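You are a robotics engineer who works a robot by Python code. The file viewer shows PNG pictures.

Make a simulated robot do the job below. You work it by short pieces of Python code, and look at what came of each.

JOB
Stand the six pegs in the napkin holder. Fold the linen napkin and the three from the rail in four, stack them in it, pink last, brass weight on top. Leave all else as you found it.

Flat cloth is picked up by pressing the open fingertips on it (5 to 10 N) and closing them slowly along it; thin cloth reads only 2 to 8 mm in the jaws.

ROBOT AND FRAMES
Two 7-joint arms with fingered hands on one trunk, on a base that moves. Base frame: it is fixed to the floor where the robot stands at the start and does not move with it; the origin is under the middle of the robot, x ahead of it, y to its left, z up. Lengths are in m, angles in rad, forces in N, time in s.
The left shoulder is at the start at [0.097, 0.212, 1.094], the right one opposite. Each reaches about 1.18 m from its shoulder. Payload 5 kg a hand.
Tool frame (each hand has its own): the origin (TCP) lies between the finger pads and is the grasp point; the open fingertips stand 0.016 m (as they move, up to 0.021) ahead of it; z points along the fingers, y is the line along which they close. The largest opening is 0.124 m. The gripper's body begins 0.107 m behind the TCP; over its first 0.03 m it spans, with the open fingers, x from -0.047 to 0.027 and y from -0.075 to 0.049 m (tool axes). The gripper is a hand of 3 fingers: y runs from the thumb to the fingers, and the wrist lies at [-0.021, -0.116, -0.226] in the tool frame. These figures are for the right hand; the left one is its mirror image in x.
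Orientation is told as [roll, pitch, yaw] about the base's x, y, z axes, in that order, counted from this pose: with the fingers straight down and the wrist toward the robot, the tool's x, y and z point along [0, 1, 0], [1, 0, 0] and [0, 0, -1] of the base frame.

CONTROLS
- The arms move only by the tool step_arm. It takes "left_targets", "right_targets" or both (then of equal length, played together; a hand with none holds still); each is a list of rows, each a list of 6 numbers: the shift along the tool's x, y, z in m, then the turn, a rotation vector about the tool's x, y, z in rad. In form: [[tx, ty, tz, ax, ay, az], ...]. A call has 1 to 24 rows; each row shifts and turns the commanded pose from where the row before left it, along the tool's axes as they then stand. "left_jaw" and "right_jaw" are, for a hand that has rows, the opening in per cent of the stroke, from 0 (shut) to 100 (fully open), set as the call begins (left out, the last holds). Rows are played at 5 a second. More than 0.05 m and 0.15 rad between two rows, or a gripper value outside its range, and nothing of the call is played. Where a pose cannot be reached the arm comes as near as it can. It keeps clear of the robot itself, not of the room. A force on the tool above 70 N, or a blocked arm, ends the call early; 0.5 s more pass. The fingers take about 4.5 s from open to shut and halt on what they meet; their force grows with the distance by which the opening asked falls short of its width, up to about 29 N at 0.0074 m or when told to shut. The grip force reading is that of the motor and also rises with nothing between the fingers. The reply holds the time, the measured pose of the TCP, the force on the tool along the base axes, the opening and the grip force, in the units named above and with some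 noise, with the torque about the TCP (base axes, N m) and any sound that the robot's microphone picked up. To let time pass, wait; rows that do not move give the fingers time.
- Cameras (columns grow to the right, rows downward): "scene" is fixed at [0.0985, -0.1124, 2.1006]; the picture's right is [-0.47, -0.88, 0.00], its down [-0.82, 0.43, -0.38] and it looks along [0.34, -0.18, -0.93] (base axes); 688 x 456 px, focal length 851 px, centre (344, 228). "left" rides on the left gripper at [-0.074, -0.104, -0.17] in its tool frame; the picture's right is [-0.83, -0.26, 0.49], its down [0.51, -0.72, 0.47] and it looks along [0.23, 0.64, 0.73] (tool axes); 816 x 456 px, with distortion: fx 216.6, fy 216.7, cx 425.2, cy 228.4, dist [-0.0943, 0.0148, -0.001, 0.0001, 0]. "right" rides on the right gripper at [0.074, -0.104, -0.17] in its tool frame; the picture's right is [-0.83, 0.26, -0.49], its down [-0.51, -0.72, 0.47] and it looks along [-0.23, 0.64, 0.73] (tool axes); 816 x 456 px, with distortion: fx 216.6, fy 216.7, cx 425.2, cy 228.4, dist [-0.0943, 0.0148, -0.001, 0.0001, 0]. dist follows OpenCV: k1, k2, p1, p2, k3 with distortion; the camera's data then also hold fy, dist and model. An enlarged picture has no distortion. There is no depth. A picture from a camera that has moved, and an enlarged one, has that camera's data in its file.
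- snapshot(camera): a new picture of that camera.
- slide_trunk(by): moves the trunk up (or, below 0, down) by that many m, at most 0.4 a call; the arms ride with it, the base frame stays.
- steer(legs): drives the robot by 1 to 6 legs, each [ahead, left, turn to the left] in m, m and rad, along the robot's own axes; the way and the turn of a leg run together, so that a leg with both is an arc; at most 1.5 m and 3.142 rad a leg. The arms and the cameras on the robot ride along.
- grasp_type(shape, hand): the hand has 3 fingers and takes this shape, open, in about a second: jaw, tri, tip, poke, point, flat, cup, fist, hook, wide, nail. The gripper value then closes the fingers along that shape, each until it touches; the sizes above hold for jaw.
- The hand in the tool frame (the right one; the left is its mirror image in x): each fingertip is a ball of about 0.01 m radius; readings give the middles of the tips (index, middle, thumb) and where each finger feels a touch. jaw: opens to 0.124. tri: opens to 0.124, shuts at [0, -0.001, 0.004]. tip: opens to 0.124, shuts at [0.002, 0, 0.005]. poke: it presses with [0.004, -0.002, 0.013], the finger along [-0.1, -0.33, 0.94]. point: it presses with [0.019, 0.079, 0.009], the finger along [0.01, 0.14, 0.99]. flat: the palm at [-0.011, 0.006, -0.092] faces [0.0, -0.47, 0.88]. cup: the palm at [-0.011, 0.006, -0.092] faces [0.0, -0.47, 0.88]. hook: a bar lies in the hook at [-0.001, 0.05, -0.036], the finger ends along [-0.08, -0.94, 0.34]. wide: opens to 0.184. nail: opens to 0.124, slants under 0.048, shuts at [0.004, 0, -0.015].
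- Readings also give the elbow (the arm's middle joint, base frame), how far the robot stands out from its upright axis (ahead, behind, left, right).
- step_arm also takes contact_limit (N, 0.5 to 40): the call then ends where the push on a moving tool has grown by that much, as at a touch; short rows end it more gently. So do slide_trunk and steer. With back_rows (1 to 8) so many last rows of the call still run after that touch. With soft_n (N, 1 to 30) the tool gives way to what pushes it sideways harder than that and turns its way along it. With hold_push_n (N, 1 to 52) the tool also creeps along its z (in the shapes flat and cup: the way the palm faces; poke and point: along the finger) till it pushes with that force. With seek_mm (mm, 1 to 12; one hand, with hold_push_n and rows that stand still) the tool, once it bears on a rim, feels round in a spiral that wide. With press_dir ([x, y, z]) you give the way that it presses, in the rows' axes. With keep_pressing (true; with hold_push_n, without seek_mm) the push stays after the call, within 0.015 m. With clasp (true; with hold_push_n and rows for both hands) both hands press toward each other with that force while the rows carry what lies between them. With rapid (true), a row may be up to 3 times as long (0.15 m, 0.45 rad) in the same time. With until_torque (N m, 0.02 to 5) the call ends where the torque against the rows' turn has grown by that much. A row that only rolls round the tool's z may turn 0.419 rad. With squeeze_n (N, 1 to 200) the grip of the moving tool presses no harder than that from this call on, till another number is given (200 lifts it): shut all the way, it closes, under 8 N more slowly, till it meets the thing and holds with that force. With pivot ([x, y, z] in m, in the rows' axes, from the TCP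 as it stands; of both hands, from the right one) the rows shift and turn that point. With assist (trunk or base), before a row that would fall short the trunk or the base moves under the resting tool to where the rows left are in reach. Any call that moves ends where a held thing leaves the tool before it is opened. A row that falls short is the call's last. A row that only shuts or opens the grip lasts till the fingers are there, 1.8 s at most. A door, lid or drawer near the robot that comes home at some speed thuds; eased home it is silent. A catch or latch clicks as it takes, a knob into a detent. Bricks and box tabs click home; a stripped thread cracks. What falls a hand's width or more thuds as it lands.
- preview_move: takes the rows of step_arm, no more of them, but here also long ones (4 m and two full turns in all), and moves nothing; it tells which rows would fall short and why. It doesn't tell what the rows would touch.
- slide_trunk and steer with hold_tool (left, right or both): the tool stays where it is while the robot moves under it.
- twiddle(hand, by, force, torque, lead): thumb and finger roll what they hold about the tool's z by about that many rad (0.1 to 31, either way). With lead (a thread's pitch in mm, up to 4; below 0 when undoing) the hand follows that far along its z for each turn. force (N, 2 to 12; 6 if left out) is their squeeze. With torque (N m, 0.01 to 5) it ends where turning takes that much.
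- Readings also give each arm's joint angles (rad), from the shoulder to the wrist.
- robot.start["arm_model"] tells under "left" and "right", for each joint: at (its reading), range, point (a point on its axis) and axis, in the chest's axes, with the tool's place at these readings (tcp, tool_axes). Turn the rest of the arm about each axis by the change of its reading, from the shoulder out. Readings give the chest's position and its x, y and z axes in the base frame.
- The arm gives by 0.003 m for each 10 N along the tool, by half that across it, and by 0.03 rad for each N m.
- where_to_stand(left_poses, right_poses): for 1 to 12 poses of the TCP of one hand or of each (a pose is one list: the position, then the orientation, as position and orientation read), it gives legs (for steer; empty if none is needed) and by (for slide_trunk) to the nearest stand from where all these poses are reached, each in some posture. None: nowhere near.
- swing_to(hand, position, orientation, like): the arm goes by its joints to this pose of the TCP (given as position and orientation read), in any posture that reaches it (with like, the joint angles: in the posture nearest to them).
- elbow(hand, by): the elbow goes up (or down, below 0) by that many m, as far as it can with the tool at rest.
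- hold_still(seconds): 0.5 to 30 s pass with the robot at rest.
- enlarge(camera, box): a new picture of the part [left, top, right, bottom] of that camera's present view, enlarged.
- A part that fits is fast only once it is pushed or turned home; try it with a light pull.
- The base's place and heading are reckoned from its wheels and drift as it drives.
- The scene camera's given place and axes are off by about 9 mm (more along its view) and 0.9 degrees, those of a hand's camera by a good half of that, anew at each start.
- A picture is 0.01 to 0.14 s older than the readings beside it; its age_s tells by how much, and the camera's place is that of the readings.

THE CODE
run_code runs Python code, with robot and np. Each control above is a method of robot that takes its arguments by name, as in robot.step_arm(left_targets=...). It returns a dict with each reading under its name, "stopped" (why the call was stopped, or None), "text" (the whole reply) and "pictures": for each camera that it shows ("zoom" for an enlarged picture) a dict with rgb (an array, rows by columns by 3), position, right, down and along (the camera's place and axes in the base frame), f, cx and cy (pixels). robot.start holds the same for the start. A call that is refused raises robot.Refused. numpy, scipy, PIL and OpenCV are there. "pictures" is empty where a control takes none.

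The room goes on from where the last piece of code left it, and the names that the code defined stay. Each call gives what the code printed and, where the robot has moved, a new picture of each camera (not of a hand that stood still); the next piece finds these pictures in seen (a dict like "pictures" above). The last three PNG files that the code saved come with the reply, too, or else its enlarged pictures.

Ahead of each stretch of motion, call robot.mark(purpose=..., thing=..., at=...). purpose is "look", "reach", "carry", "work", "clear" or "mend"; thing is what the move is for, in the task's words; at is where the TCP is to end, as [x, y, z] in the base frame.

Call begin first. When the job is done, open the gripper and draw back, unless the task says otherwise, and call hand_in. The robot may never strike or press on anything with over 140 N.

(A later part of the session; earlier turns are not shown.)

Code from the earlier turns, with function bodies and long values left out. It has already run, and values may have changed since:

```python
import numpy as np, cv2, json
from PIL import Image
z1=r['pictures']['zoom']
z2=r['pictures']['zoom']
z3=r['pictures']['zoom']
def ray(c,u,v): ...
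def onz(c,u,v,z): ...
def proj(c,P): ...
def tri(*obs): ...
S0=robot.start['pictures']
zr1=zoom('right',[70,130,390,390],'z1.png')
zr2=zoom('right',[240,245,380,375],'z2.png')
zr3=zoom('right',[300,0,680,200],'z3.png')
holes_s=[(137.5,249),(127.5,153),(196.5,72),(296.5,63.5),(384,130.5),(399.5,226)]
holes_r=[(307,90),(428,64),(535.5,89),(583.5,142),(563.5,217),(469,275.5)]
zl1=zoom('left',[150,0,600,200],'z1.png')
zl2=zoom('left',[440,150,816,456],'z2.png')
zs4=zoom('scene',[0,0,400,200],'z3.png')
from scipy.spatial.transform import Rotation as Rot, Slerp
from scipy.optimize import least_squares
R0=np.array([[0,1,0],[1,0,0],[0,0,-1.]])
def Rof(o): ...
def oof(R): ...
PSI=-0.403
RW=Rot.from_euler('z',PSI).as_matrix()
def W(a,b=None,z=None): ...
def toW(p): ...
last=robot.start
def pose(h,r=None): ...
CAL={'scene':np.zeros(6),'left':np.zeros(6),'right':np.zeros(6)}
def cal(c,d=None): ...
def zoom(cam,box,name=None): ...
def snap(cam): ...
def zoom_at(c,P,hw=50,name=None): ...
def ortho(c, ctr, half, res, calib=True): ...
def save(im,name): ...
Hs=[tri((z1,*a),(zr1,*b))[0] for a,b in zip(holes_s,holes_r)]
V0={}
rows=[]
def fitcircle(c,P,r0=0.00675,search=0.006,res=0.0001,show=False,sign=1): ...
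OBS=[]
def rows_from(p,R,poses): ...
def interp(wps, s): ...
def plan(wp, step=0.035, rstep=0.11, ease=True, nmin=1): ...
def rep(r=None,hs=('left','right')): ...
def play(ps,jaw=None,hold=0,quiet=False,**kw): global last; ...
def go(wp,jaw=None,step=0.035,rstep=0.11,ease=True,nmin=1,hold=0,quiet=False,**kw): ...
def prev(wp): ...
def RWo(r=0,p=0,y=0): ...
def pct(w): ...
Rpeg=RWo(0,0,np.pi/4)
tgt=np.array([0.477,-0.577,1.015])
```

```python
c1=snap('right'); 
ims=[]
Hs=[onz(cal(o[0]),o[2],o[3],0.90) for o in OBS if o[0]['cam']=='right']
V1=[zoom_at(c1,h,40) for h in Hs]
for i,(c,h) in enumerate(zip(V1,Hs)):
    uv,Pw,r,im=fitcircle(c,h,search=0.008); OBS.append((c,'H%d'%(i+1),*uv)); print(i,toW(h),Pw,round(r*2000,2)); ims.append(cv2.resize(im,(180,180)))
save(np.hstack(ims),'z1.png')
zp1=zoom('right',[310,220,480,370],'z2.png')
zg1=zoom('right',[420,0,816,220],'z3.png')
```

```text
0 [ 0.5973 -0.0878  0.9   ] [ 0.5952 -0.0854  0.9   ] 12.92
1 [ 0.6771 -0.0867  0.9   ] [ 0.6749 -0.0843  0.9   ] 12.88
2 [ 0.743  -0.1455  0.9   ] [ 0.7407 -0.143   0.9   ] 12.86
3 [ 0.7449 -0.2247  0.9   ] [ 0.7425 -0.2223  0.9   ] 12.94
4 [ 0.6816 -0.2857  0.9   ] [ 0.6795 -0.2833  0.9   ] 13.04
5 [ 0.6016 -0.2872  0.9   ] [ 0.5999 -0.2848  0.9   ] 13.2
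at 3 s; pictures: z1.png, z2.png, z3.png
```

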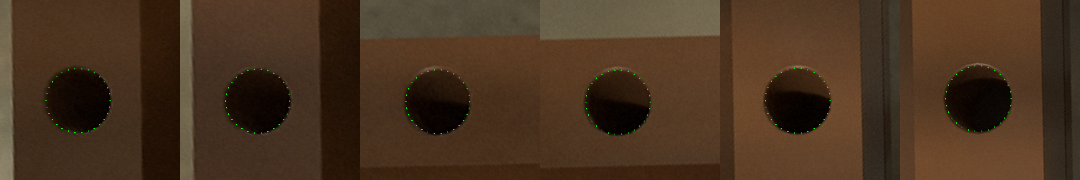

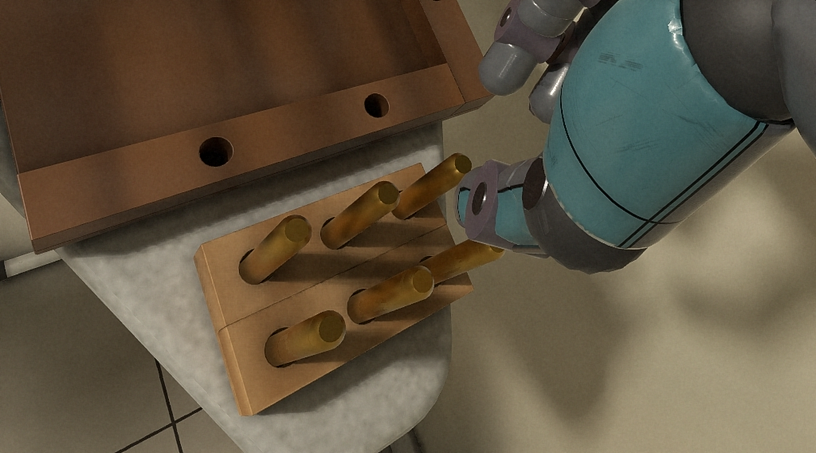

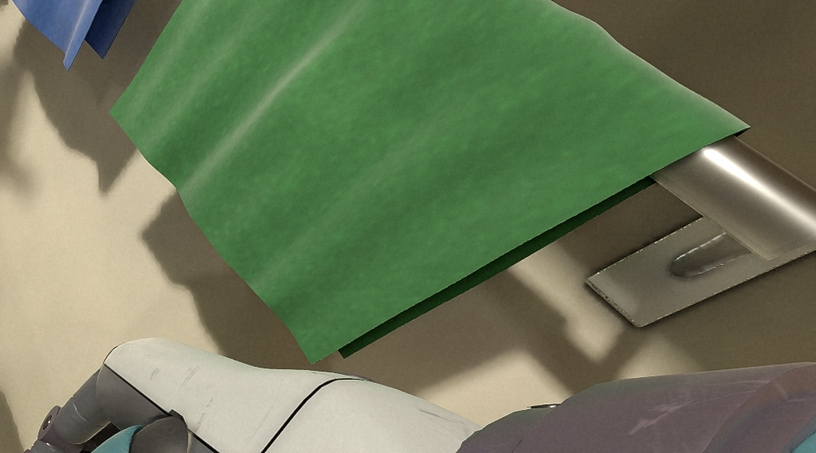

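```python
pn=['L3','R3','L2','R2','L1','R1']
for n,a,b in zip(pn,[(288,73),(382,64),(305,163),(401,155),(323,258),(420,249)],[(510,89),(568,153),(425,152),(489,222),(319,231),(392,307)]):
    OBS.append((z2,'T'+n,*a)); OBS.append((zr2,'T'+n,*b))
for n,a in zip(pn,[(463,163),None,(388,194),(422,281),(297,230),(332,327)]):
    if a: OBS.append((zp1,'T'+n,*a))
for n,a,b in [('gFR',(345,311),(312,363)),('gBR',(375,297),(345,358)),('plBL',(563,174),(585,282)),('plBR',(604,217),(640,327)),('gTop',(620,19),(750,128))]:
    OBS.append((zr3,n,*a)); OBS.append((zg1,n,*b))
for n,a,b in [('linBR',(481,73),(503,72)),('linFL',(166,391),(203,409))]:
    OBS.append((z3,n,*a)); OBS.append((zl2,n,*b))
OBS.append((z3,'linBL',187,90)) if False else None
GROUPS={'H':['H%d'%i for i in range(1,7)],'T':['T'+n for n in pn],'lin':['linBR','linFL']}
FIX={}
def key(c): return (c['cam'],)+tuple(np.round(c['position'],3))
def bundle(sig_t=0.0012,sig_r=0.002,verbose=True):
    names=sorted(set(o[1] for o in OBS)); ix={n:i for i,n in enumerate(names)}
    P0=np.array([FIX[n] if n in FIX else tri(*[(cal(c),u,v) for c,m,u,v in OBS if m==n])[0] for n in names])
    views=sorted(set(key(o[0]) for o in OBS if o[0]['cam']!='scene')); vx={v:i for i,v in enumerate(views)}
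    cams=['scene','left','right']
    def unpack(x):
        return {k:x[6*i:6*i+6] for i,k in enumerate(cams)},x[18:18+6*len(views)].reshape(-1,6),x[18+6*len(views):].reshape(-1,3)
    def res(x,det=False):
        C,V,P=unpack(x); r=[]
        for c,n,u,v in OBS:
            d=C[c['cam']]+(V[vx[key(c)]] if c['cam']!='scene' else 0)
            s=0.35 if n[0]=='H' else 0.7
            s*= c['f']/(851 if c['cam']=='scene' else 216.6*2)*(1.0 if c['cam']=='scene' else 0.8)
            r.append((proj(cal(c,d),P[ix[n]])-[u,v])/s)
        if det: return r
        r.append(C['scene']/[.005,.005,.009,.009,.009,.009])
        for k in ('left','right'): r.append(C[k]/[.003,.003,.004,.005,.005,.005])
        r.append((V/([sig_t]*3+[sig_r]*3)).ravel())
        for g,ns in GROUPS.items():
            z=np.array([P[ix[n],2] for n in ns if n in ix]); r.append((z-z.mean())/(0.0003 if g!='lin' else 0.002))
        for n in FIX:
            if n in ix: r.append((P[ix[n]]-FIX[n])/0.0015)
        return np.concatenate([np.ravel(a) for a in r])
    x0=np.r_[np.concatenate([CAL[k] for k in cams]),np.zeros(6*len(views)),P0.ravel()]
    s=least_squares(res,x0,x_scale=0.003,loss='soft_l1',f_scale=2)
    C,V,P=unpack(s.x)
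    for k in cams: CAL[k]=C[k].copy()
    cov=np.linalg.inv(s.jac.T@s.jac); sd=np.sqrt(np.diag(cov))
    if verbose:
        print('cost',s.cost,len(OBS))
        for i,k in enumerate(cams): print(k,CAL[k],'sd',sd[6*i:6*i+6])
        for v in views: print(v[0],np.array(v[1:]),V[vx[v]])
        for n in names: print(n,toW(P[ix[n]]),sd[18+6*len(views)+3*ix[n]:][:3])
        for o,r in zip(OBS,res(s.x,True)):
            if np.linalg.norm(r)>2: print('big',o[0]['cam'],o[1],r)
    return {n:P[ix[n]] for n in names}
PT=bundle()
def mark_tips(c,h,im=None,r=None):
    im=c['rgb'].copy() if im is None else im
    p,R=pose(h,r); cc=cal(c)
    for t in (r or last)[h+'_fingertips']:
        P=p+R@np.array(t); u,v=proj(cc,P); rad=0.01*c['f']/((P-cc['position'])@cc['along'])
        cv2.circle(im,(int(u),int(v)),int(rad),(0,255,0),1); cv2.circle(im,(int(u),int(v)),1,(255,0,0),-1)
    return im
zt=zoom('right',[390,215,480,315]); save(mark_tips(zt,'right'),'z1.png')
zt2=zoom('scene',[460,90,600,210]); save(mark_tips(zt2,'right'),'z2.png')
zt3=zoom('left',[370,170,500,380]); save(mark_tips(zt3,'left'),'z3.png')
```

```text
cost 14.094912101192435 51
scene [-0.0032  0.0007  0.0126 -0.0005 -0.0033 -0.0049] sd [0.0046 0.0042 0.007  0.0035 0.0038 0.0034]
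left [-0.0016  0.0004  0.0021 -0.0007 -0.003  -0.0002] sd [0.0028 0.0024 0.0034 0.0043 0.0046 0.0035]
right [ 0.0022  0.0035 -0.0052  0.0019  0.0028  0.0025] sd [0.0023 0.0027 0.0031 0.0036 0.0035 0.0033]
left [ 0.588 -0.103  1.222] [-0.0002  0.0001  0.0002 -0.0001 -0.0005 -0.    ]
right [ 0.353 -0.547  1.186] [ 0.0007  0.0003 -0.     -0.0008  0.0003 -0.0003]
right [ 0.397 -0.582  1.235] [-0.0003  0.0001 -0.0003  0.0011  0.0001  0.0007]
H1 [ 0.595  -0.0912  0.9042] [0.0028 0.0024 0.0042]
H2 [ 0.6748 -0.09    0.9042] [0.003  0.0024 0.0042]
H3 [ 0.7407 -0.1487  0.904 ] [0.0032 0.0024 0.0042]
H4 [ 0.7423 -0.2282  0.9041] [0.0031 0.0025 0.0042]
H5 [ 0.6788 -0.2892  0.9041] [0.0028 0.0025 0.0042]
H6 [ 0.5989 -0.2906  0.9042] [0.0026 0.0024 0.0042]
TL1 [ 0.6031 -0.3427  0.9657] [0.0026 0.0025 0.0039]
TL2 [ 0.6394 -0.3419  0.9656] [0.0027 0.0026 0.0039]
TL3 [ 0.6755 -0.3409  0.9657] [0.0028 0.0026 0.0039]
TR1 [ 0.6047 -0.3765  0.9656] [0.0026 0.0026 0.0039]
TR2 [ 0.6403 -0.376   0.9656] [0.0027 0.0027 0.0039]
TR3 [ 0.6763 -0.3751  0.9656] [0.0027 0.0028 0.0039]
gBR [ 0.8549 -0.3263  1.1481] [0.0039 0.003  0.0033]
gFR [ 0.836  -0.3213  1.1368] [0.0038 0.0029 0.0033]
gTop [ 0.8456 -0.333   1.2768] [0.0045 0.0031 0.0032]
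linBR [ 0.7652 -0.0568  0.8797] [0.0035 0.0028 0.0045]
linFL [0.4805 0.2338 0.8789] [0.0031 0.0039 0.0046]
plBL [ 0.9439 -0.3481  1.2406] [0.0056 0.0037 0.0032]
plBR [ 0.9388 -0.3832  1.2405] [0.0054 0.004  0.0032]
at 3 s; pictures: z1.png, z2.png, z3.png
```

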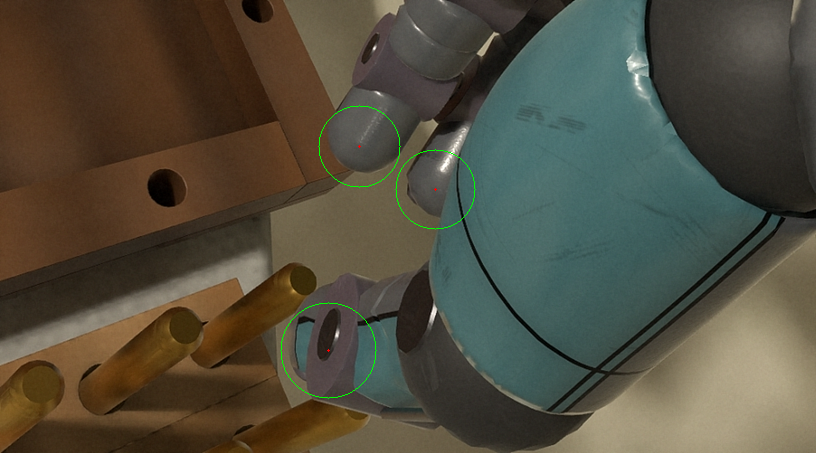

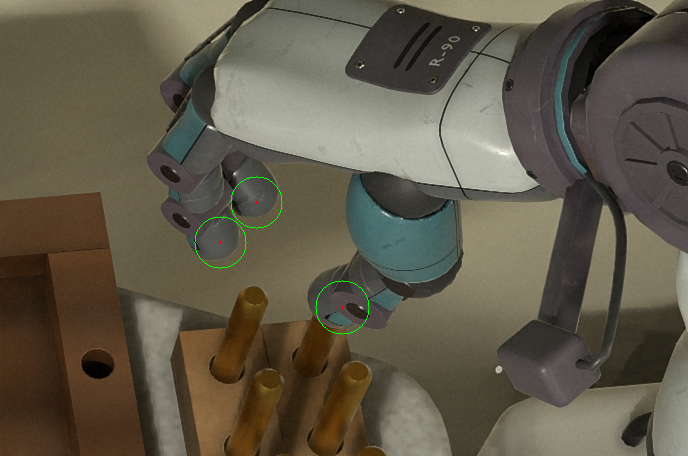

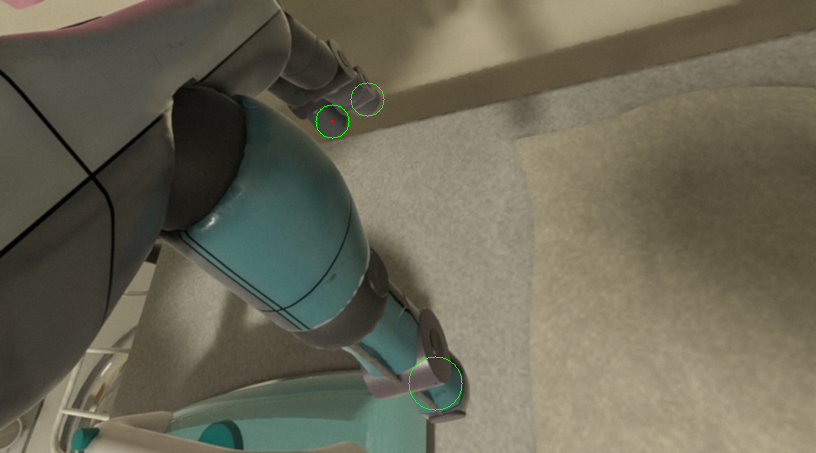

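```python
p,R=pose('right'); tp=[p+R@np.array(t) for t in last['right_fingertips']]
FIX['fi1']=tp[0];FIX['fm1']=tp[1]
OBS+= [(zt,'fi1',364,137),(zt,'fm1',442,181),(zt2,'fi1',216,238),(zt2,'fm1',254,198)]
PT=bundle()
GOFF=np.array([-0.004,0.002,0])
def peg_tcp(P,z,R=Rpeg):
    q=np.array(P)-R@GOFF; q[2]=z; return q
ZT=np.mean([PT['T'+n][2] for n in pn]); print(ZT)
go({'right':[(peg_tcp(PT['TL3'],ZT+0.019),Rpeg)]},jaw={'right':pct(0.021)},step=0.012,hold=1)
c2=snap('right')
zp2=zoom('right',[330,200,480,350]); im=mark_tips(zp2,'right')
for n in pn:
    u,v=proj(cal(zp2),PT['T'+n]); cv2.circle(im,(int(u),int(v)),2,(255,0,0),-1)
save(im,'z1.png')
zt2=zoom('scene',[460,110,580,230]); save(mark_tips(zt2,'right'),'z2.png')
Hs=[PT['H%d'%i] for i in range(1,7)]
ims=[]
for i,h in enumerate(Hs):
    c=zoom_at(c2,h,40)
    uv,Pw,r,im=fitcircle(c,h,r0=0.0065); print(i,toW(h),Pw,round(r*2000,2)); ims.append(cv2.resize(im,(180,180)))
    if np.linalg.norm(toW(h)-Pw)<0.003: OBS.append((c,'H%d'%(i+1),*uv))
save(np.hstack(ims),'z3.png')
```

```text
cost 15.489677787783528 55
scene [-0.0023  0.0004  0.0118 -0.0024 -0.0034 -0.0044] sd [0.0044 0.0041 0.0064 0.0033 0.0036 0.0034]
left [-0.0011  0.0015  0.0017 -0.0012 -0.0024  0.0009] sd [0.0026 0.002  0.0025 0.0043 0.0044 0.0034]
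right [ 0.0008  0.0051 -0.0058  0.0021  0.0029  0.003 ] sd [0.0014 0.0015 0.0021 0.0035 0.0034 0.0033]
left [ 0.588 -0.103  1.222] [-0.0002  0.0002  0.0001 -0.0002 -0.0004  0.0001]
right [ 0.353 -0.547  1.186] [ 0.0003  0.0001 -0.0001 -0.0007  0.0003 -0.0003]
right [ 0.397 -0.582  1.235] [-0.0002  0.0005 -0.0004  0.001   0.0001  0.0008]
H1 [ 0.5932 -0.0918  0.9033] [0.0017 0.0016 0.0021]
H2 [ 0.6729 -0.0906  0.9033] [0.0018 0.0015 0.0021]
H3 [ 0.7388 -0.1494  0.9031] [0.0019 0.0013 0.0021]
H4 [ 0.7403 -0.2289  0.9032] [0.0018 0.0011 0.0021]
H5 [ 0.6768 -0.2898  0.9032] [0.0015 0.0011 0.0021]
H6 [ 0.5969 -0.2912  0.9034] [0.0014 0.0011 0.0021]
TL1 [ 0.6011 -0.3433  0.965 ] [0.0014 0.001  0.002 ]
TL2 [ 0.6374 -0.3425  0.9649] [0.0014 0.001  0.002 ]
TL3 [ 0.6734 -0.3416  0.9649] [0.0015 0.0011 0.002 ]
TR1 [ 0.6026 -0.3771  0.9648] [0.0014 0.0011 0.002 ]
TR2 [ 0.6383 -0.3766  0.9648] [0.0014 0.0011 0.002 ]
TR3 [ 0.6742 -0.3757  0.9649] [0.0015 0.0012 0.002 ]
fi1 [ 0.6766 -0.3208  1.0102] [0.0012 0.001  0.0012]
fm1 [ 0.6923 -0.337   1.011 ] [0.0012 0.001  0.0013]
gBR [ 0.853 -0.327  1.147] [0.003  0.0014 0.0017]
gFR [ 0.8341 -0.322   1.1357] [0.0028 0.0013 0.0017]
gTop [ 0.844  -0.3337  1.2758] [0.0036 0.0017 0.002 ]
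linBR [ 0.7633 -0.0574  0.8789] [0.0022 0.002  0.0028]
linFL [0.4787 0.2336 0.8781] [0.0024 0.0034 0.0031]
plBL [ 0.9423 -0.3489  1.2395] [0.0048 0.0023 0.002 ]
plBR [ 0.9372 -0.384   1.2394] [0.0046 0.0026 0.002 ]
0.9649080075556022
r W [ 0.6694 -0.3402  0.9839] rpyW [ 0.004 -0.     0.789] F [-0.  -0.2 -0.4] open 0.0191 g 0.1 elbW [ 0.32 -0.57  0.9 ] t 4.1
  | right joints allow a turn about the tool's z of: [1.571, -2.967]
0 [ 0.5932 -0.0918  0.9033] [ 0.5929 -0.0905  0.9033] 12.88
1 [ 0.6729 -0.0906  0.9033] [ 0.6726 -0.0894  0.9033] 12.91
2 [ 0.7388 -0.1494  0.9031] [ 0.7385 -0.1483  0.9031] 12.89
3 [ 0.7403 -0.2289  0.9032] [ 0.7401 -0.2279  0.9032] 12.98
4 [ 0.6768 -0.2898  0.9032] [ 0.6767 -0.289   0.9032] 13.07
5 [ 0.5969 -0.2912  0.9034] [ 0.597  -0.2904  0.9034] 13.2
at 4 s; pictures: scene, right, z1.png, z2.png, z3.png
```

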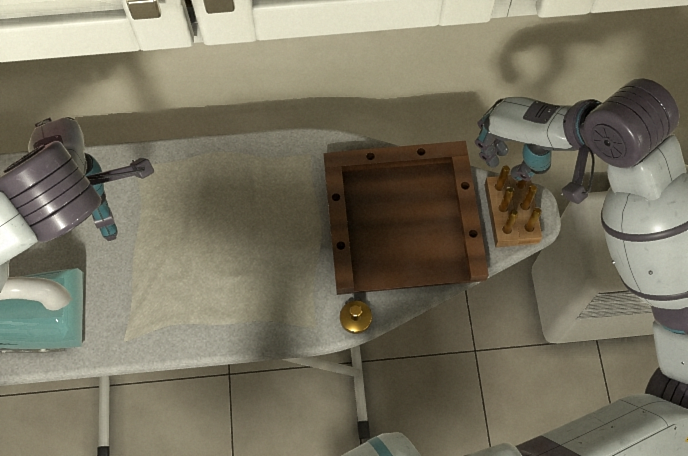

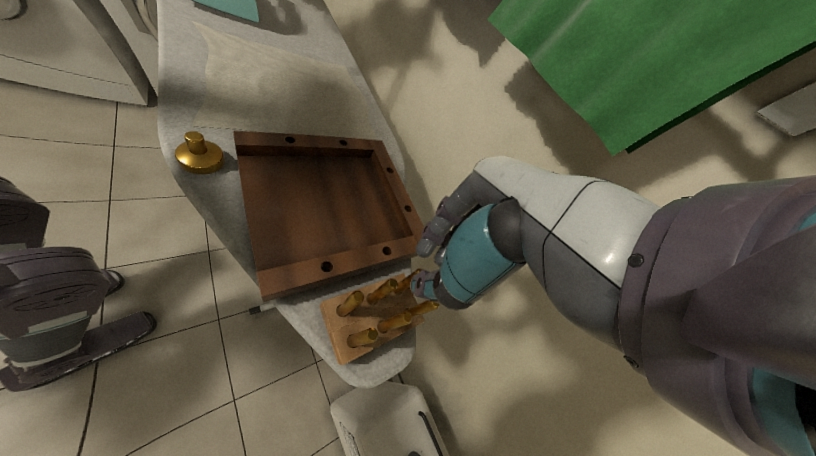

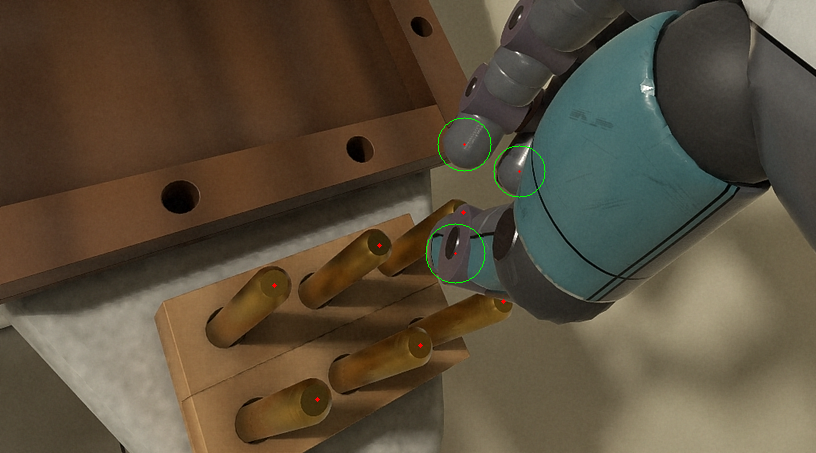

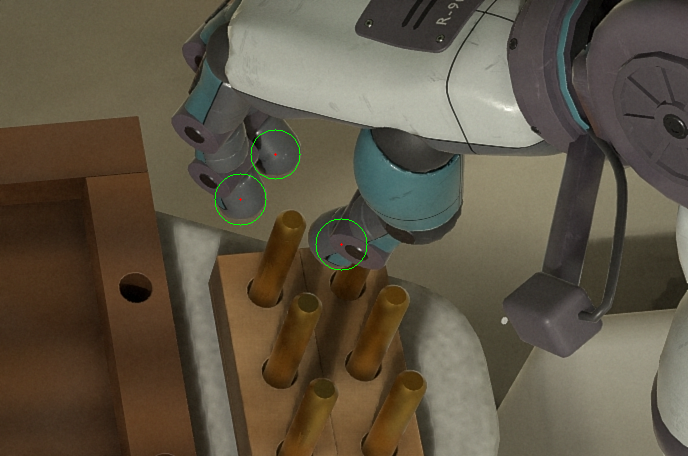

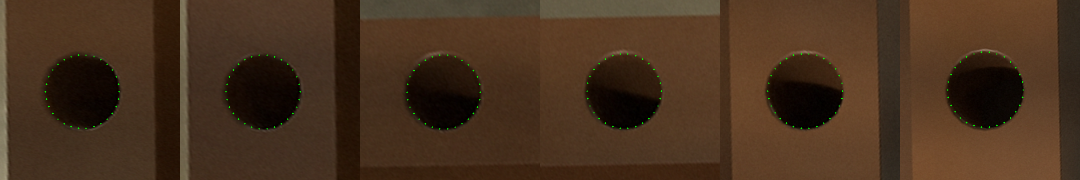

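```python
OBS+= [(zp2,'TL2',376,243),(zp2,'TL1',272,283),(zp2,'TR2',418,345),(zp2,'TR1',315,398)]
PT=bundle(verbose=False)
for n in ['H1','H3','H5','TL3','TL2']: print(n,toW(PT[n]))
ZT=np.mean([PT['T'+n][2] for n in pn]); ZH=PT['H1'][2]; print(ZT,ZH)
ZG=ZT-0.010
go({'right':[(peg_tcp(PT['TL3'],ZG),Rpeg)]},step=0.008,contact_limit=4)
if not last['stopped']:
    zb=zoom('right',[340,215,470,335],'z1.png')
    last=robot.step_arm(right_targets=[[0.]*6]*2,right_jaw=0,squeeze_n=12); rep(hs=['right']); print(last['right_fingertips'])
    zb2=zoom('right',[340,215,470,335],'z2.png')
    zt2=zoom('scene',[460,110,580,230],'z3.png')
```

```text
H1 [ 0.5931 -0.0918  0.9037]
H3 [ 0.7387 -0.1493  0.9035]
H5 [ 0.6767 -0.2899  0.9036]
TL3 [ 0.6736 -0.3415  0.9643]
TL2 [ 0.6374 -0.3423  0.9642]
0.964258135811691 0.9036879970696075
r W [ 0.6694 -0.3406  0.9538] rpyW [-0.005  0.     0.789] F [-0.1  0.1 -0.2] open 0.0195 g 0.0 elbW [ 0.3  -0.56  0.88] t 5.9
  | right joints allow a turn about the tool's z of: [1.571, -2.967]
r W [ 0.6693 -0.3405  0.9538] rpyW [-0.005  0.     0.789] F [ 0.1  0.1 -0.1] open 0.0015 g 8.1 elbW [ 0.3  -0.56  0.88] t 7.6
  | right_touch: [[0.0025, 0.0021, 0.0043], [-0.0105, 0.0102, 0.0038], -]
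  | right joints allow a turn about the tool's z of: [1.571, -2.967]
[[0.0079, 0.0057, 0.0047], [-0.0157, 0.0128, 0.0048], [-0.0005, -0.0086, 0.0024]]
at 8 s; pictures: scene, right, z1.png, z2.png, z3.png
```

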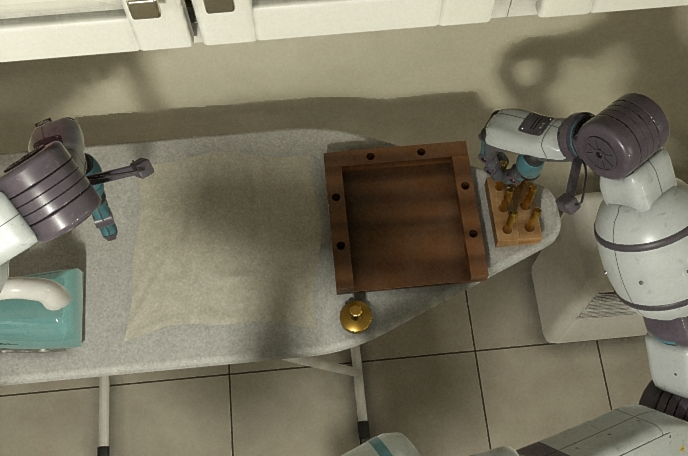

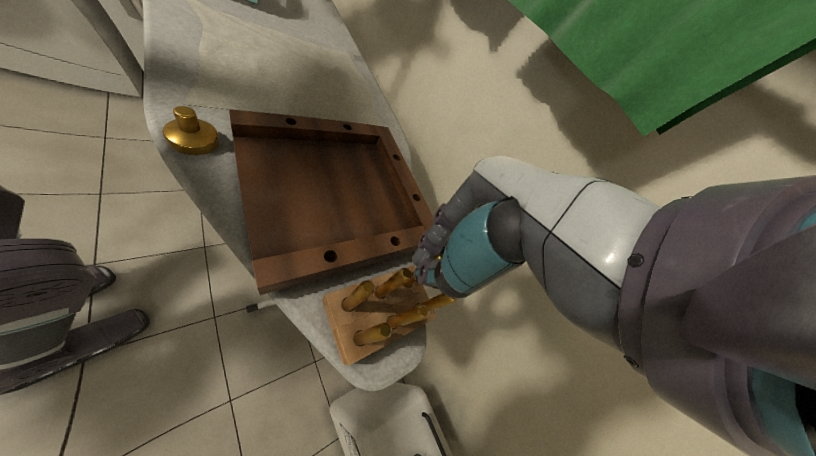

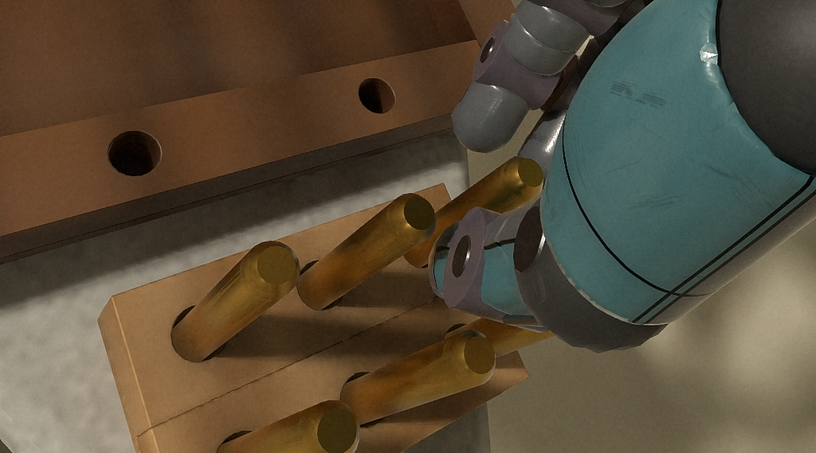

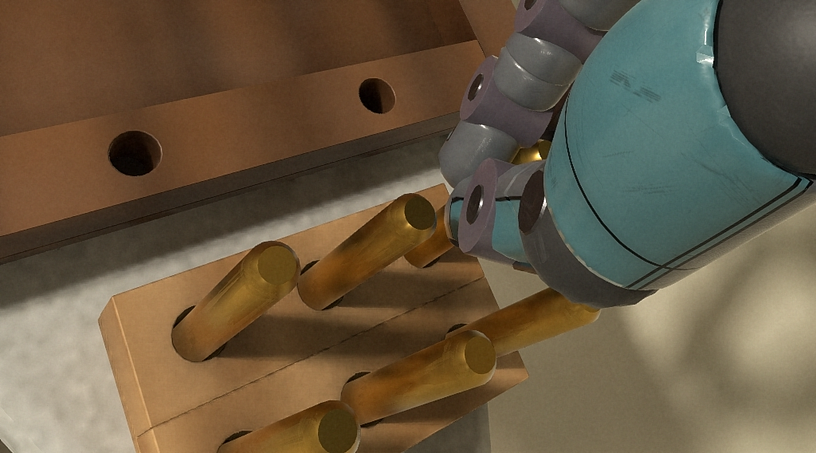

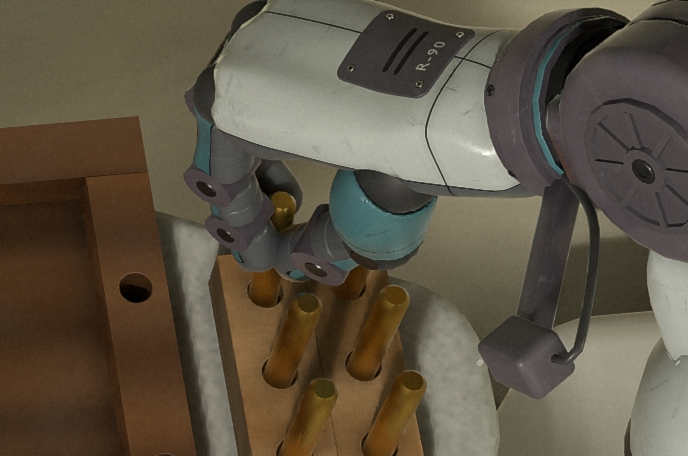

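```python
r=robot.snapshot(camera='right'); print(r['text'])
robot.mark(purpose='carry',thing='first peg',at=list(peg_tcp(PT['H1'],ZG)))
p,R=pose('right')
go({'right':[(p+[0,0,0.04],Rpeg)]},step=0.008)
print(last['right_fingertips'])
zb2=zoom('right',[340,215,470,335],'z2.png')
zt2=zoom('scene',[460,110,580,230],'z3.png')
```

```text
taken
r W [ 0.6695 -0.3403  0.9939] rpyW [-0.005  0.     0.78 ] F [ 0.2 -0.1 -0.9] open 0.0019 g 8.3 elbW [ 0.32 -0.57  0.91] t 9.4
  | right_touch: [[0.0031, 0.0024, 0.0034], [-0.0102, 0.0092, 0.0044], -]
  | right joints allow a turn about the tool's z of: [1.396, -2.967]
[[0.0094, 0.0049, 0.0034], [-0.0157, 0.0128, 0.0048], [0.0002, -0.0077, 0.0018]]
at 9 s; pictures: scene, right, z2.png, z3.png
```

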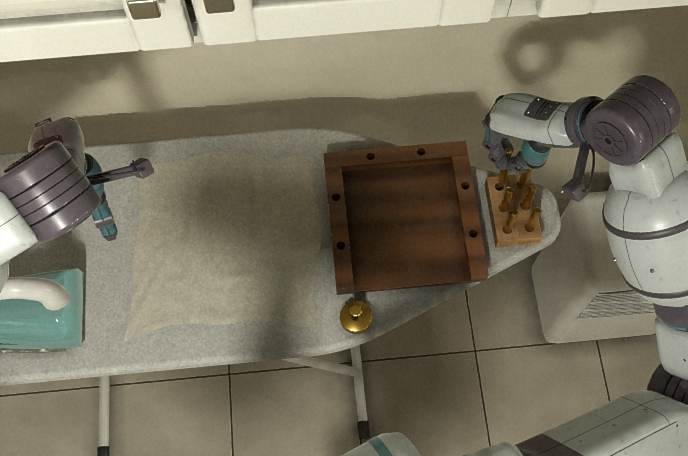

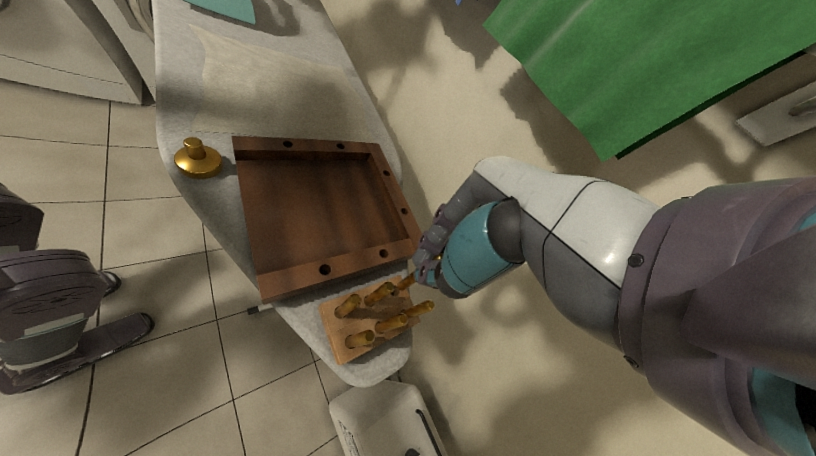

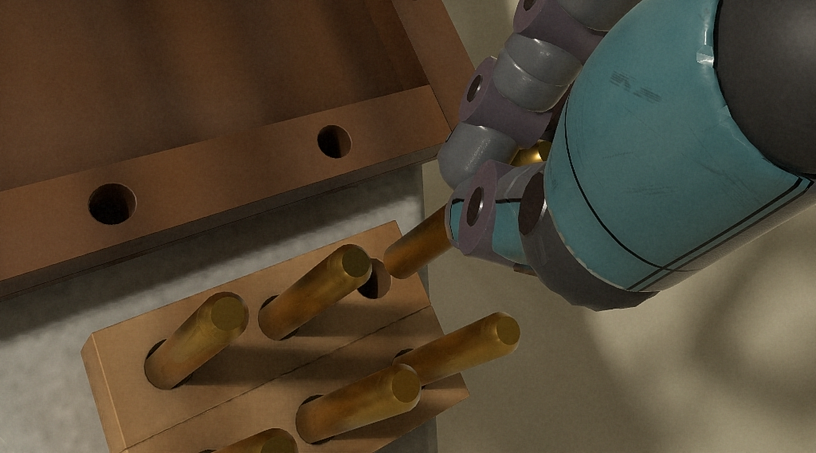

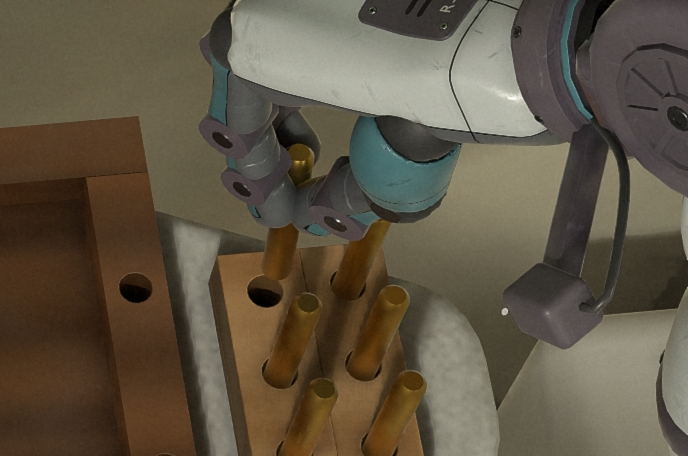

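```python
za=zoom('right',[385,245,450,300]); zs=zoom('scene',[480,130,560,200])
def draw_cyl(c,A,B,rad=0.006,im=None,col=(0,255,0)):
    im=c['rgb'].copy() if im is None else im; cc=cal(c)
    ax=(B-A)/np.linalg.norm(B-A); e1=np.cross(ax,A-cc['position']); e1/=np.linalg.norm(e1); e2=np.cross(ax,e1)
    th=np.linspace(0,2*np.pi,30)
    for C in (A,B):
        for u,v in proj(cc,C+rad*(np.outer(np.cos(th),e1)+np.outer(np.sin(th),e2))): cv2.circle(im,(int(u),int(v)),1,col,-1)
    for s in (1,-1):
        for u,v in proj(cc,A+np.outer(np.linspace(0,1,25),B-A)+s*rad*e1): cv2.circle(im,(int(u),int(v)),1,col,-1)
    return im
Bt,e=tri((cal(zb2),402,261),(cal(zt2),277,268)); print(toW(Bt),e)
Tp,e=tri((cal(zb2),542,150),(cal(zt2),301,152)); print(toW(Tp),e,np.linalg.norm(Tp-Bt))
save(draw_cyl(za,Bt,Tp),'z1.png'); save(draw_cyl(zs,Bt,Tp),'z2.png')
```

```text
[ 0.6707 -0.3423  0.9273] [0.0006, 0.0006]
[ 0.6785 -0.3377  1.0091] [0.0011, 0.0011] 0.0822392139542951
at 9 s; pictures: z1.png, z2.png
```

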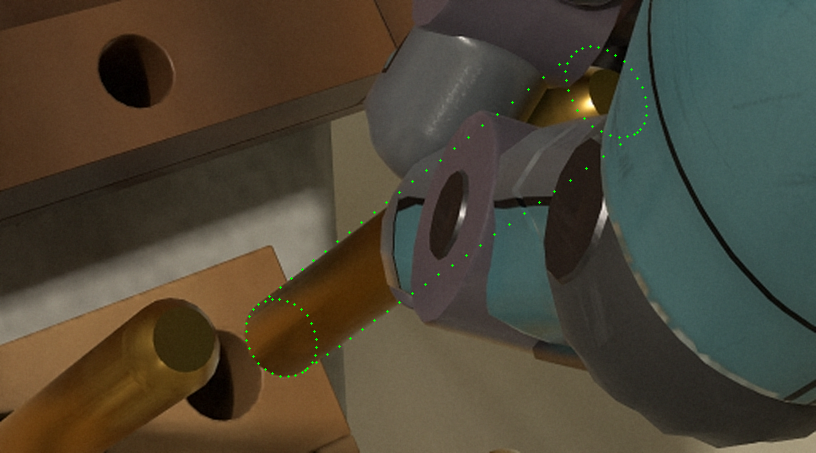

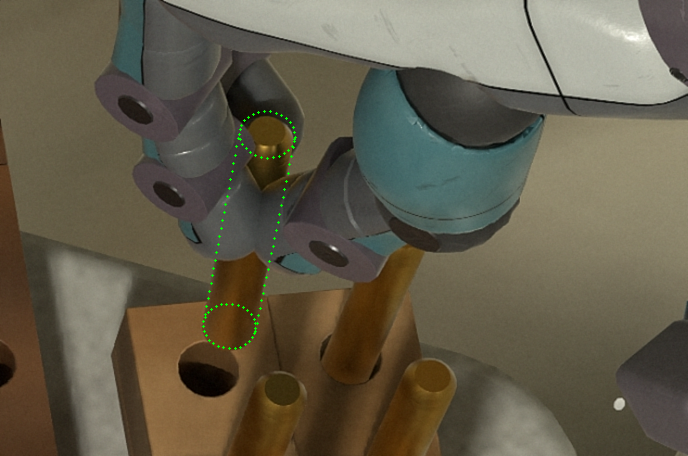

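```python
zt_=ZT+0.04
print(toW(onz(cal(za),606,92,zt_)),toW(onz(cal(zs),268,132,zt_)))
for zb_ in (0.924,0.927,0.930):
    print(toW(onz(cal(za),281,337,zb_)),toW(onz(cal(zs),229,324,zb_)))
# pegs still in the block: compare both cameras on a known point
print(toW(onz(cal(za),186,338,ZT)),toW(onz(cal(zs),283,390,ZT)),toW(PT['TL2']))
c3=snap('right')
for i in (4,5):
    c=zoom_at(c3,Hs[i],40); print(fitcircle(c,Hs[i],r0=0.0065)[1:3],toW(PT['H%d'%(i+1)]))
```

```text
[ 0.6826 -0.3369  1.0043] [ 0.6815 -0.3392  1.0043]
[ 0.6724 -0.3419  0.924 ] [ 0.6728 -0.3431  0.924 ]
[ 0.6707 -0.3422  0.927 ] [ 0.6714 -0.3424  0.927 ]
[ 0.6691 -0.3425  0.93  ] [ 0.6701 -0.3416  0.93  ]
[ 0.6382 -0.342   0.9643] [ 0.6373 -0.343   0.9643] [ 0.6374 -0.3423  0.9642]
(array([ 0.677 , -0.2892,  0.9032]), np.float64(0.006530043125133676)) [ 0.6767 -0.2899  0.9036]
(array([ 0.5971, -0.2907,  0.9034]), np.float64(0.00663483486061449)) [ 0.5969 -0.2913  0.9038]
at 9 s; pictures: 070_zoom.png, 071_zoom.png
```

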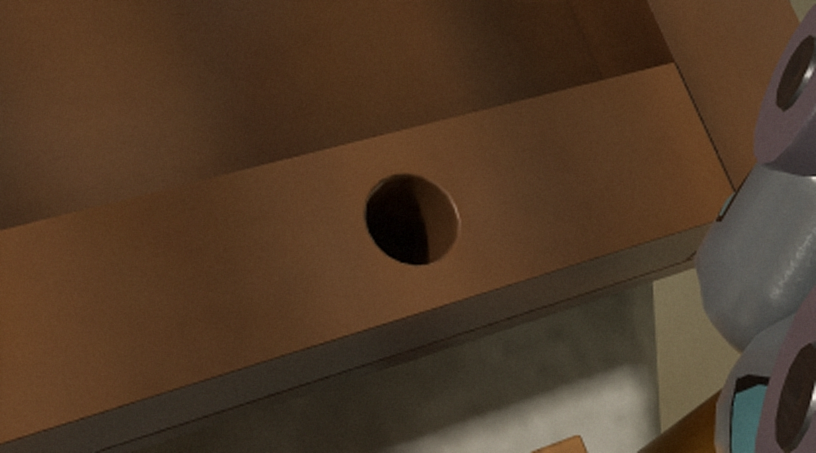

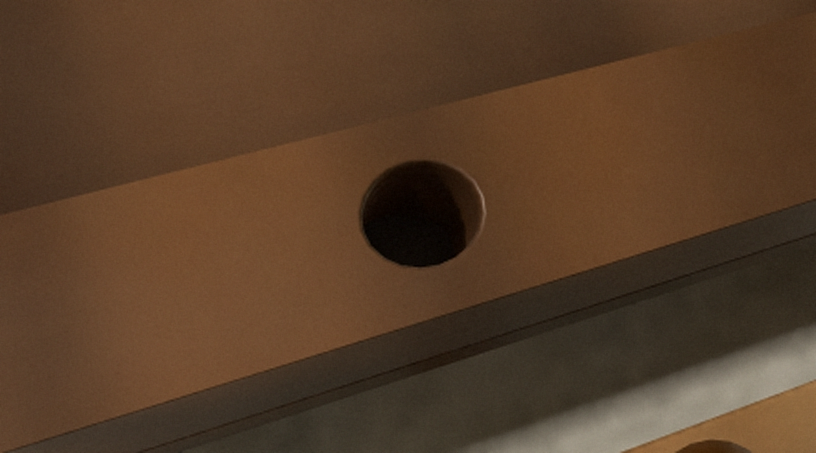

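```python
p,R=pose('right')
Tp=W(0.6810,-0.338,1.0055); Bt=W(0.671,-0.3423,0.927)
ax=(Tp-Bt)/np.linalg.norm(Tp-Bt)
pegB=R.T@(Bt-0.002*ax-p); pegA=R.T@ax; print(pegB,pegA)
def upright(R,pegA):
    ax=R@pegA; v=np.cross(ax,[0,0,1.]); s=np.linalg.norm(v)
    return Rot.from_rotvec(v/max(s,1e-9)*np.arcsin(s)).as_matrix()@R
Ri=upright(R,pegA)
def over(H,dz,Ri): return np.array(H)+[0,0,dz]-Ri@pegB
go({'right':[(over(PT['H5']+W(0,0.01,0),0.03,Ri),Ri),(over(PT['H1'],0.022,Ri),Ri),(over(PT['H1'],0.008,Ri),Ri)]},step=0.03,hold=1)
print(last['right_fingertips'])
def peg_check(H,tag=''):
    p,R=pose('right'); B=p+R@pegB; A=R@pegA
    c=snap('right'); za=zoom_at(c,B,36); zs=zoom_at(S0['scene'],B+[0,0,0.03],50)
    out=[]
    for z,nm in ((za,'z1.png'),(zs,'z2.png')):
        im=draw_cyl(z,B+0.002*A,B+0.08*A)
        th=np.linspace(0,2*np.pi,30)
        for u,v in proj(cal(z),H+0.0065*np.stack([np.cos(th),np.sin(th),0*th],1)): cv2.circle(im,(int(u),int(v)),1,(0,255,255),-1)
        save(im,nm); out.append(z)
    return out
za,zs=peg_check(PT['H1'])
```

```text
[-0.002  -0.0006  0.0689] [-0.0551  0.1279 -0.9903]
r W [ 0.5964 -0.12    0.9959] rpyW [-0.05  -0.124  0.787] F [ 0.1 -0.2 -0.6] open 0.0002 g 8.5 elbW [ 0.36 -0.58  0.98] t 11.9
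  | right_touch: [-, [-0.0099, 0.0099, 0.0052], [0.0014, -0.0006, 0.004]]
  | right hand out of reach, approached as far as the arm can: row 10 (row 10: joint 4 at its end (1 is at the shoulder); short by 0.029 m and 0.0 rad)
  | right joints allow a turn about the tool's z of: [0.0, -3.665]
[[0.0094, 0.0049, 0.0034], [-0.0159, 0.0127, 0.0062], [0.0002, -0.0078, 0.003]]
at 12 s; pictures: scene, right, z1.png, z2.png
```

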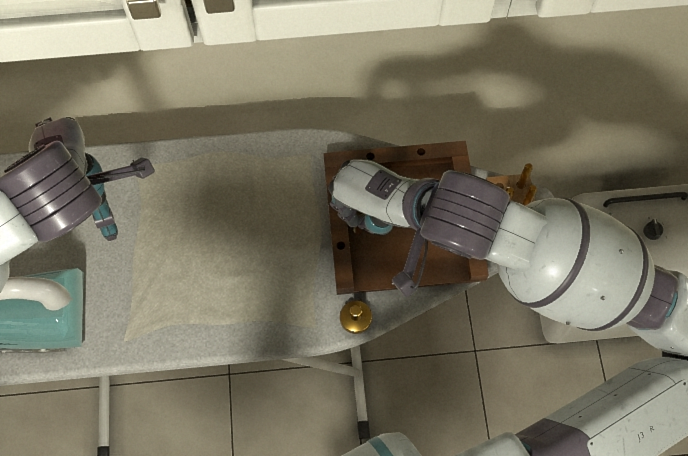

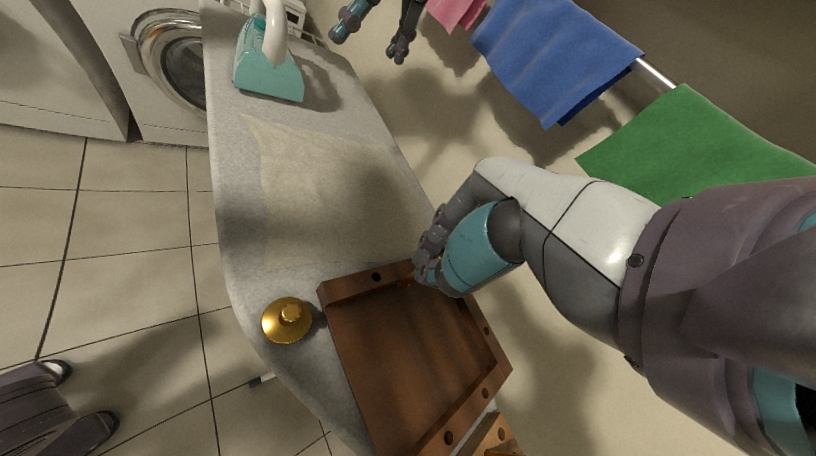

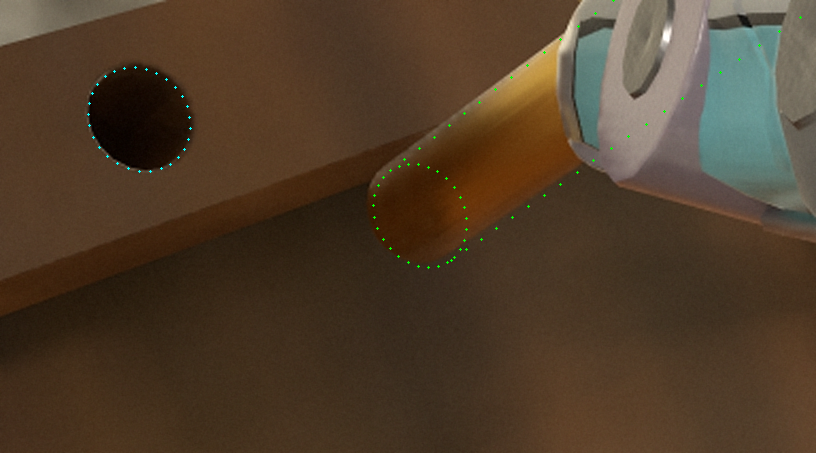

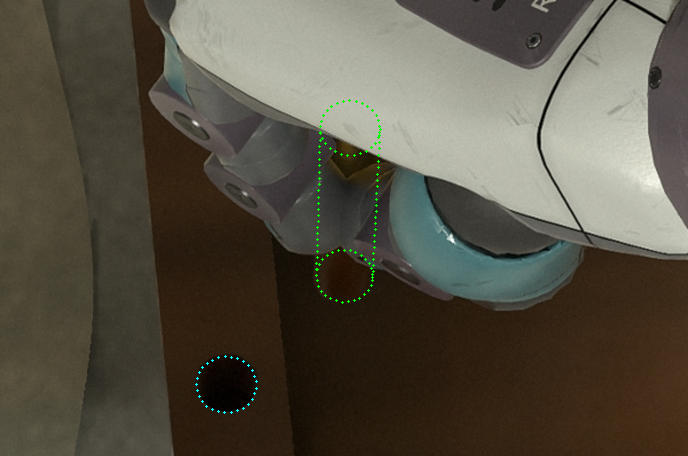

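```python
def ona(c,u,v,a):
    o,d=ray(cal(c),u,v); o=toW(o); d=toW(d); return o+d*(a-o[0])/d[0]
cl=snap('left'); cr=snap('right')
zc=zoom('left',[0,0,260,200],'z1.png')
for uv in [(76,60),(76,125),(66,125),(0,158),(52,0),(66,0)]: print(uv,ona(cl,*uv,0.942))
zq=zoom('right',[400,0,816,200],'z2.png')
AM=robot.start['arm_model']
def fk(h,q):
    m=AM[h]; R=np.eye(3); t=np.zeros(3); pts=[]; axs=[]
    for i in range(7):
        a=np.array(m['axis'][i]); a=a/np.linalg.norm(a); p=np.array(m['point'][i])
        pts.append(R@p+t); axs.append(R@a)
        Ri=Rot.from_rotvec(a*(q[i]-m['at'][i])).as_matrix()
        t=R@(p-Ri@p)+t; R=R@Ri
    return R@np.array(m['tcp'])+t, R@np.array(m['tool_axes']).T, np.array(pts), np.array(axs)
def chest(r=None):
    r=r or last; return np.array(r['chest position']),np.array(r['chest axes']).T
for h in ('left','right'):
    cp,cR=chest(); p,R,pts,_=fk(h,last[h+'_joint angles']); print(h,cp+cR@p-pose(h)[0],Rot.from_matrix((cR@R).T@pose(h)[1]).as_rotvec()); print(toW(cp+pts@cR.T)); print(last[h+'_joint angles'])
    print('in tool',(pts[4:]-p)@R)
r=prev({'right':[(over(PT['H1'],0.008,Ri),Ri)]})
def P6(p,R): return [*map(float,p),*map(float,oof(R))]
r=robot.where_to_stand(left_poses=[P6(W(.49,.21,.885),RWo()),P6(W(.76,.21,.885),RWo()),P6(W(.845,.53,1.28),RWo(0,-.7,0)),P6(W(.845,-.07,1.28),RWo(0,-.7,0))],right_poses=[P6(W(.49,-.04,.885),RWo()),P6(W(.845,.3,1.28),RWo(0,-.7,0)),P6(over(PT['H1'],0.008,Ri),Ri),P6(W(.56,-.19,.9),RWo())]); print(r)
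```

```text
(76, 60) [0.942  0.7513 1.4139]
(76, 125) [0.942  1.0075 1.4196]
(66, 125) [0.942  1.0312 1.4304]
(0, 158) [0.942  1.4484 1.517 ]
(52, 0) [0.942  0.6445 1.4216]
(66, 0) [0.942  0.6264 1.414 ]
left [0.0002 0.0002 0.0003] [ 0.0003  0.0006 -0.0015]
[[0.0394 0.1556 1.0954]
 [0.0065 0.2327 1.0954]
 [0.0903 0.3465 1.1203]
 [0.3126 0.5902 1.1882]
 [0.404  0.4822 1.2239]
 [0.5338 0.217  1.2787]
 [0.564  0.2298 1.2345]]
[2.395, 0.524, -1.384, 2.0, 1.208, -1.686, 1.414]
in tool [[ 0.316  -0.1322 -0.1699]
 [ 0.0213 -0.1157 -0.2255]
 [ 0.0213 -0.0827 -0.1815]]
right [-0.      0.0005  0.0006] [ 0.0018  0.001  -0.0004]
[[ 0.1397 -0.0798  1.0953]
 [ 0.1726 -0.1568  1.0953]
 [ 0.2202 -0.2863  1.0555]
 [ 0.3624 -0.5818  0.9794]
 [ 0.429  -0.478   1.0572]
 [ 0.502  -0.2279  1.2065]
 [ 0.5307 -0.2024  1.167 ]]
[0.45, 1.286, 0.684, 2.512, 1.433, -1.412, 0.412]
in tool [[-0.14   -0.3614 -0.0999]
 [-0.0213 -0.1158 -0.2255]
 [-0.0214 -0.0827 -0.1815]]
right hand would fall short: row 1 (row 1: joint 4 at its end (1 is at the shoulder); short by 0.032 m and 0.017 rad; the last pose is in reach with the trunk moved by -0.1 m; with assist the robot looks for a place from which the rows are in reach)
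right fingertips at the last pose, as now bent (base frame): [[0.501, -0.304, 0.977], [0.518, -0.324, 0.977], [0.492, -0.317, 0.977]]
{'stopped': None, 'text': 'legs: [[0.0, 0.0, -0.262]]\nby: 0.2', 'legs': [[0.0, 0.0, -0.262]], 'by': 0.2, 'pictures': {}}
at 12 s; pictures: scene, z1.png, z2.png
```

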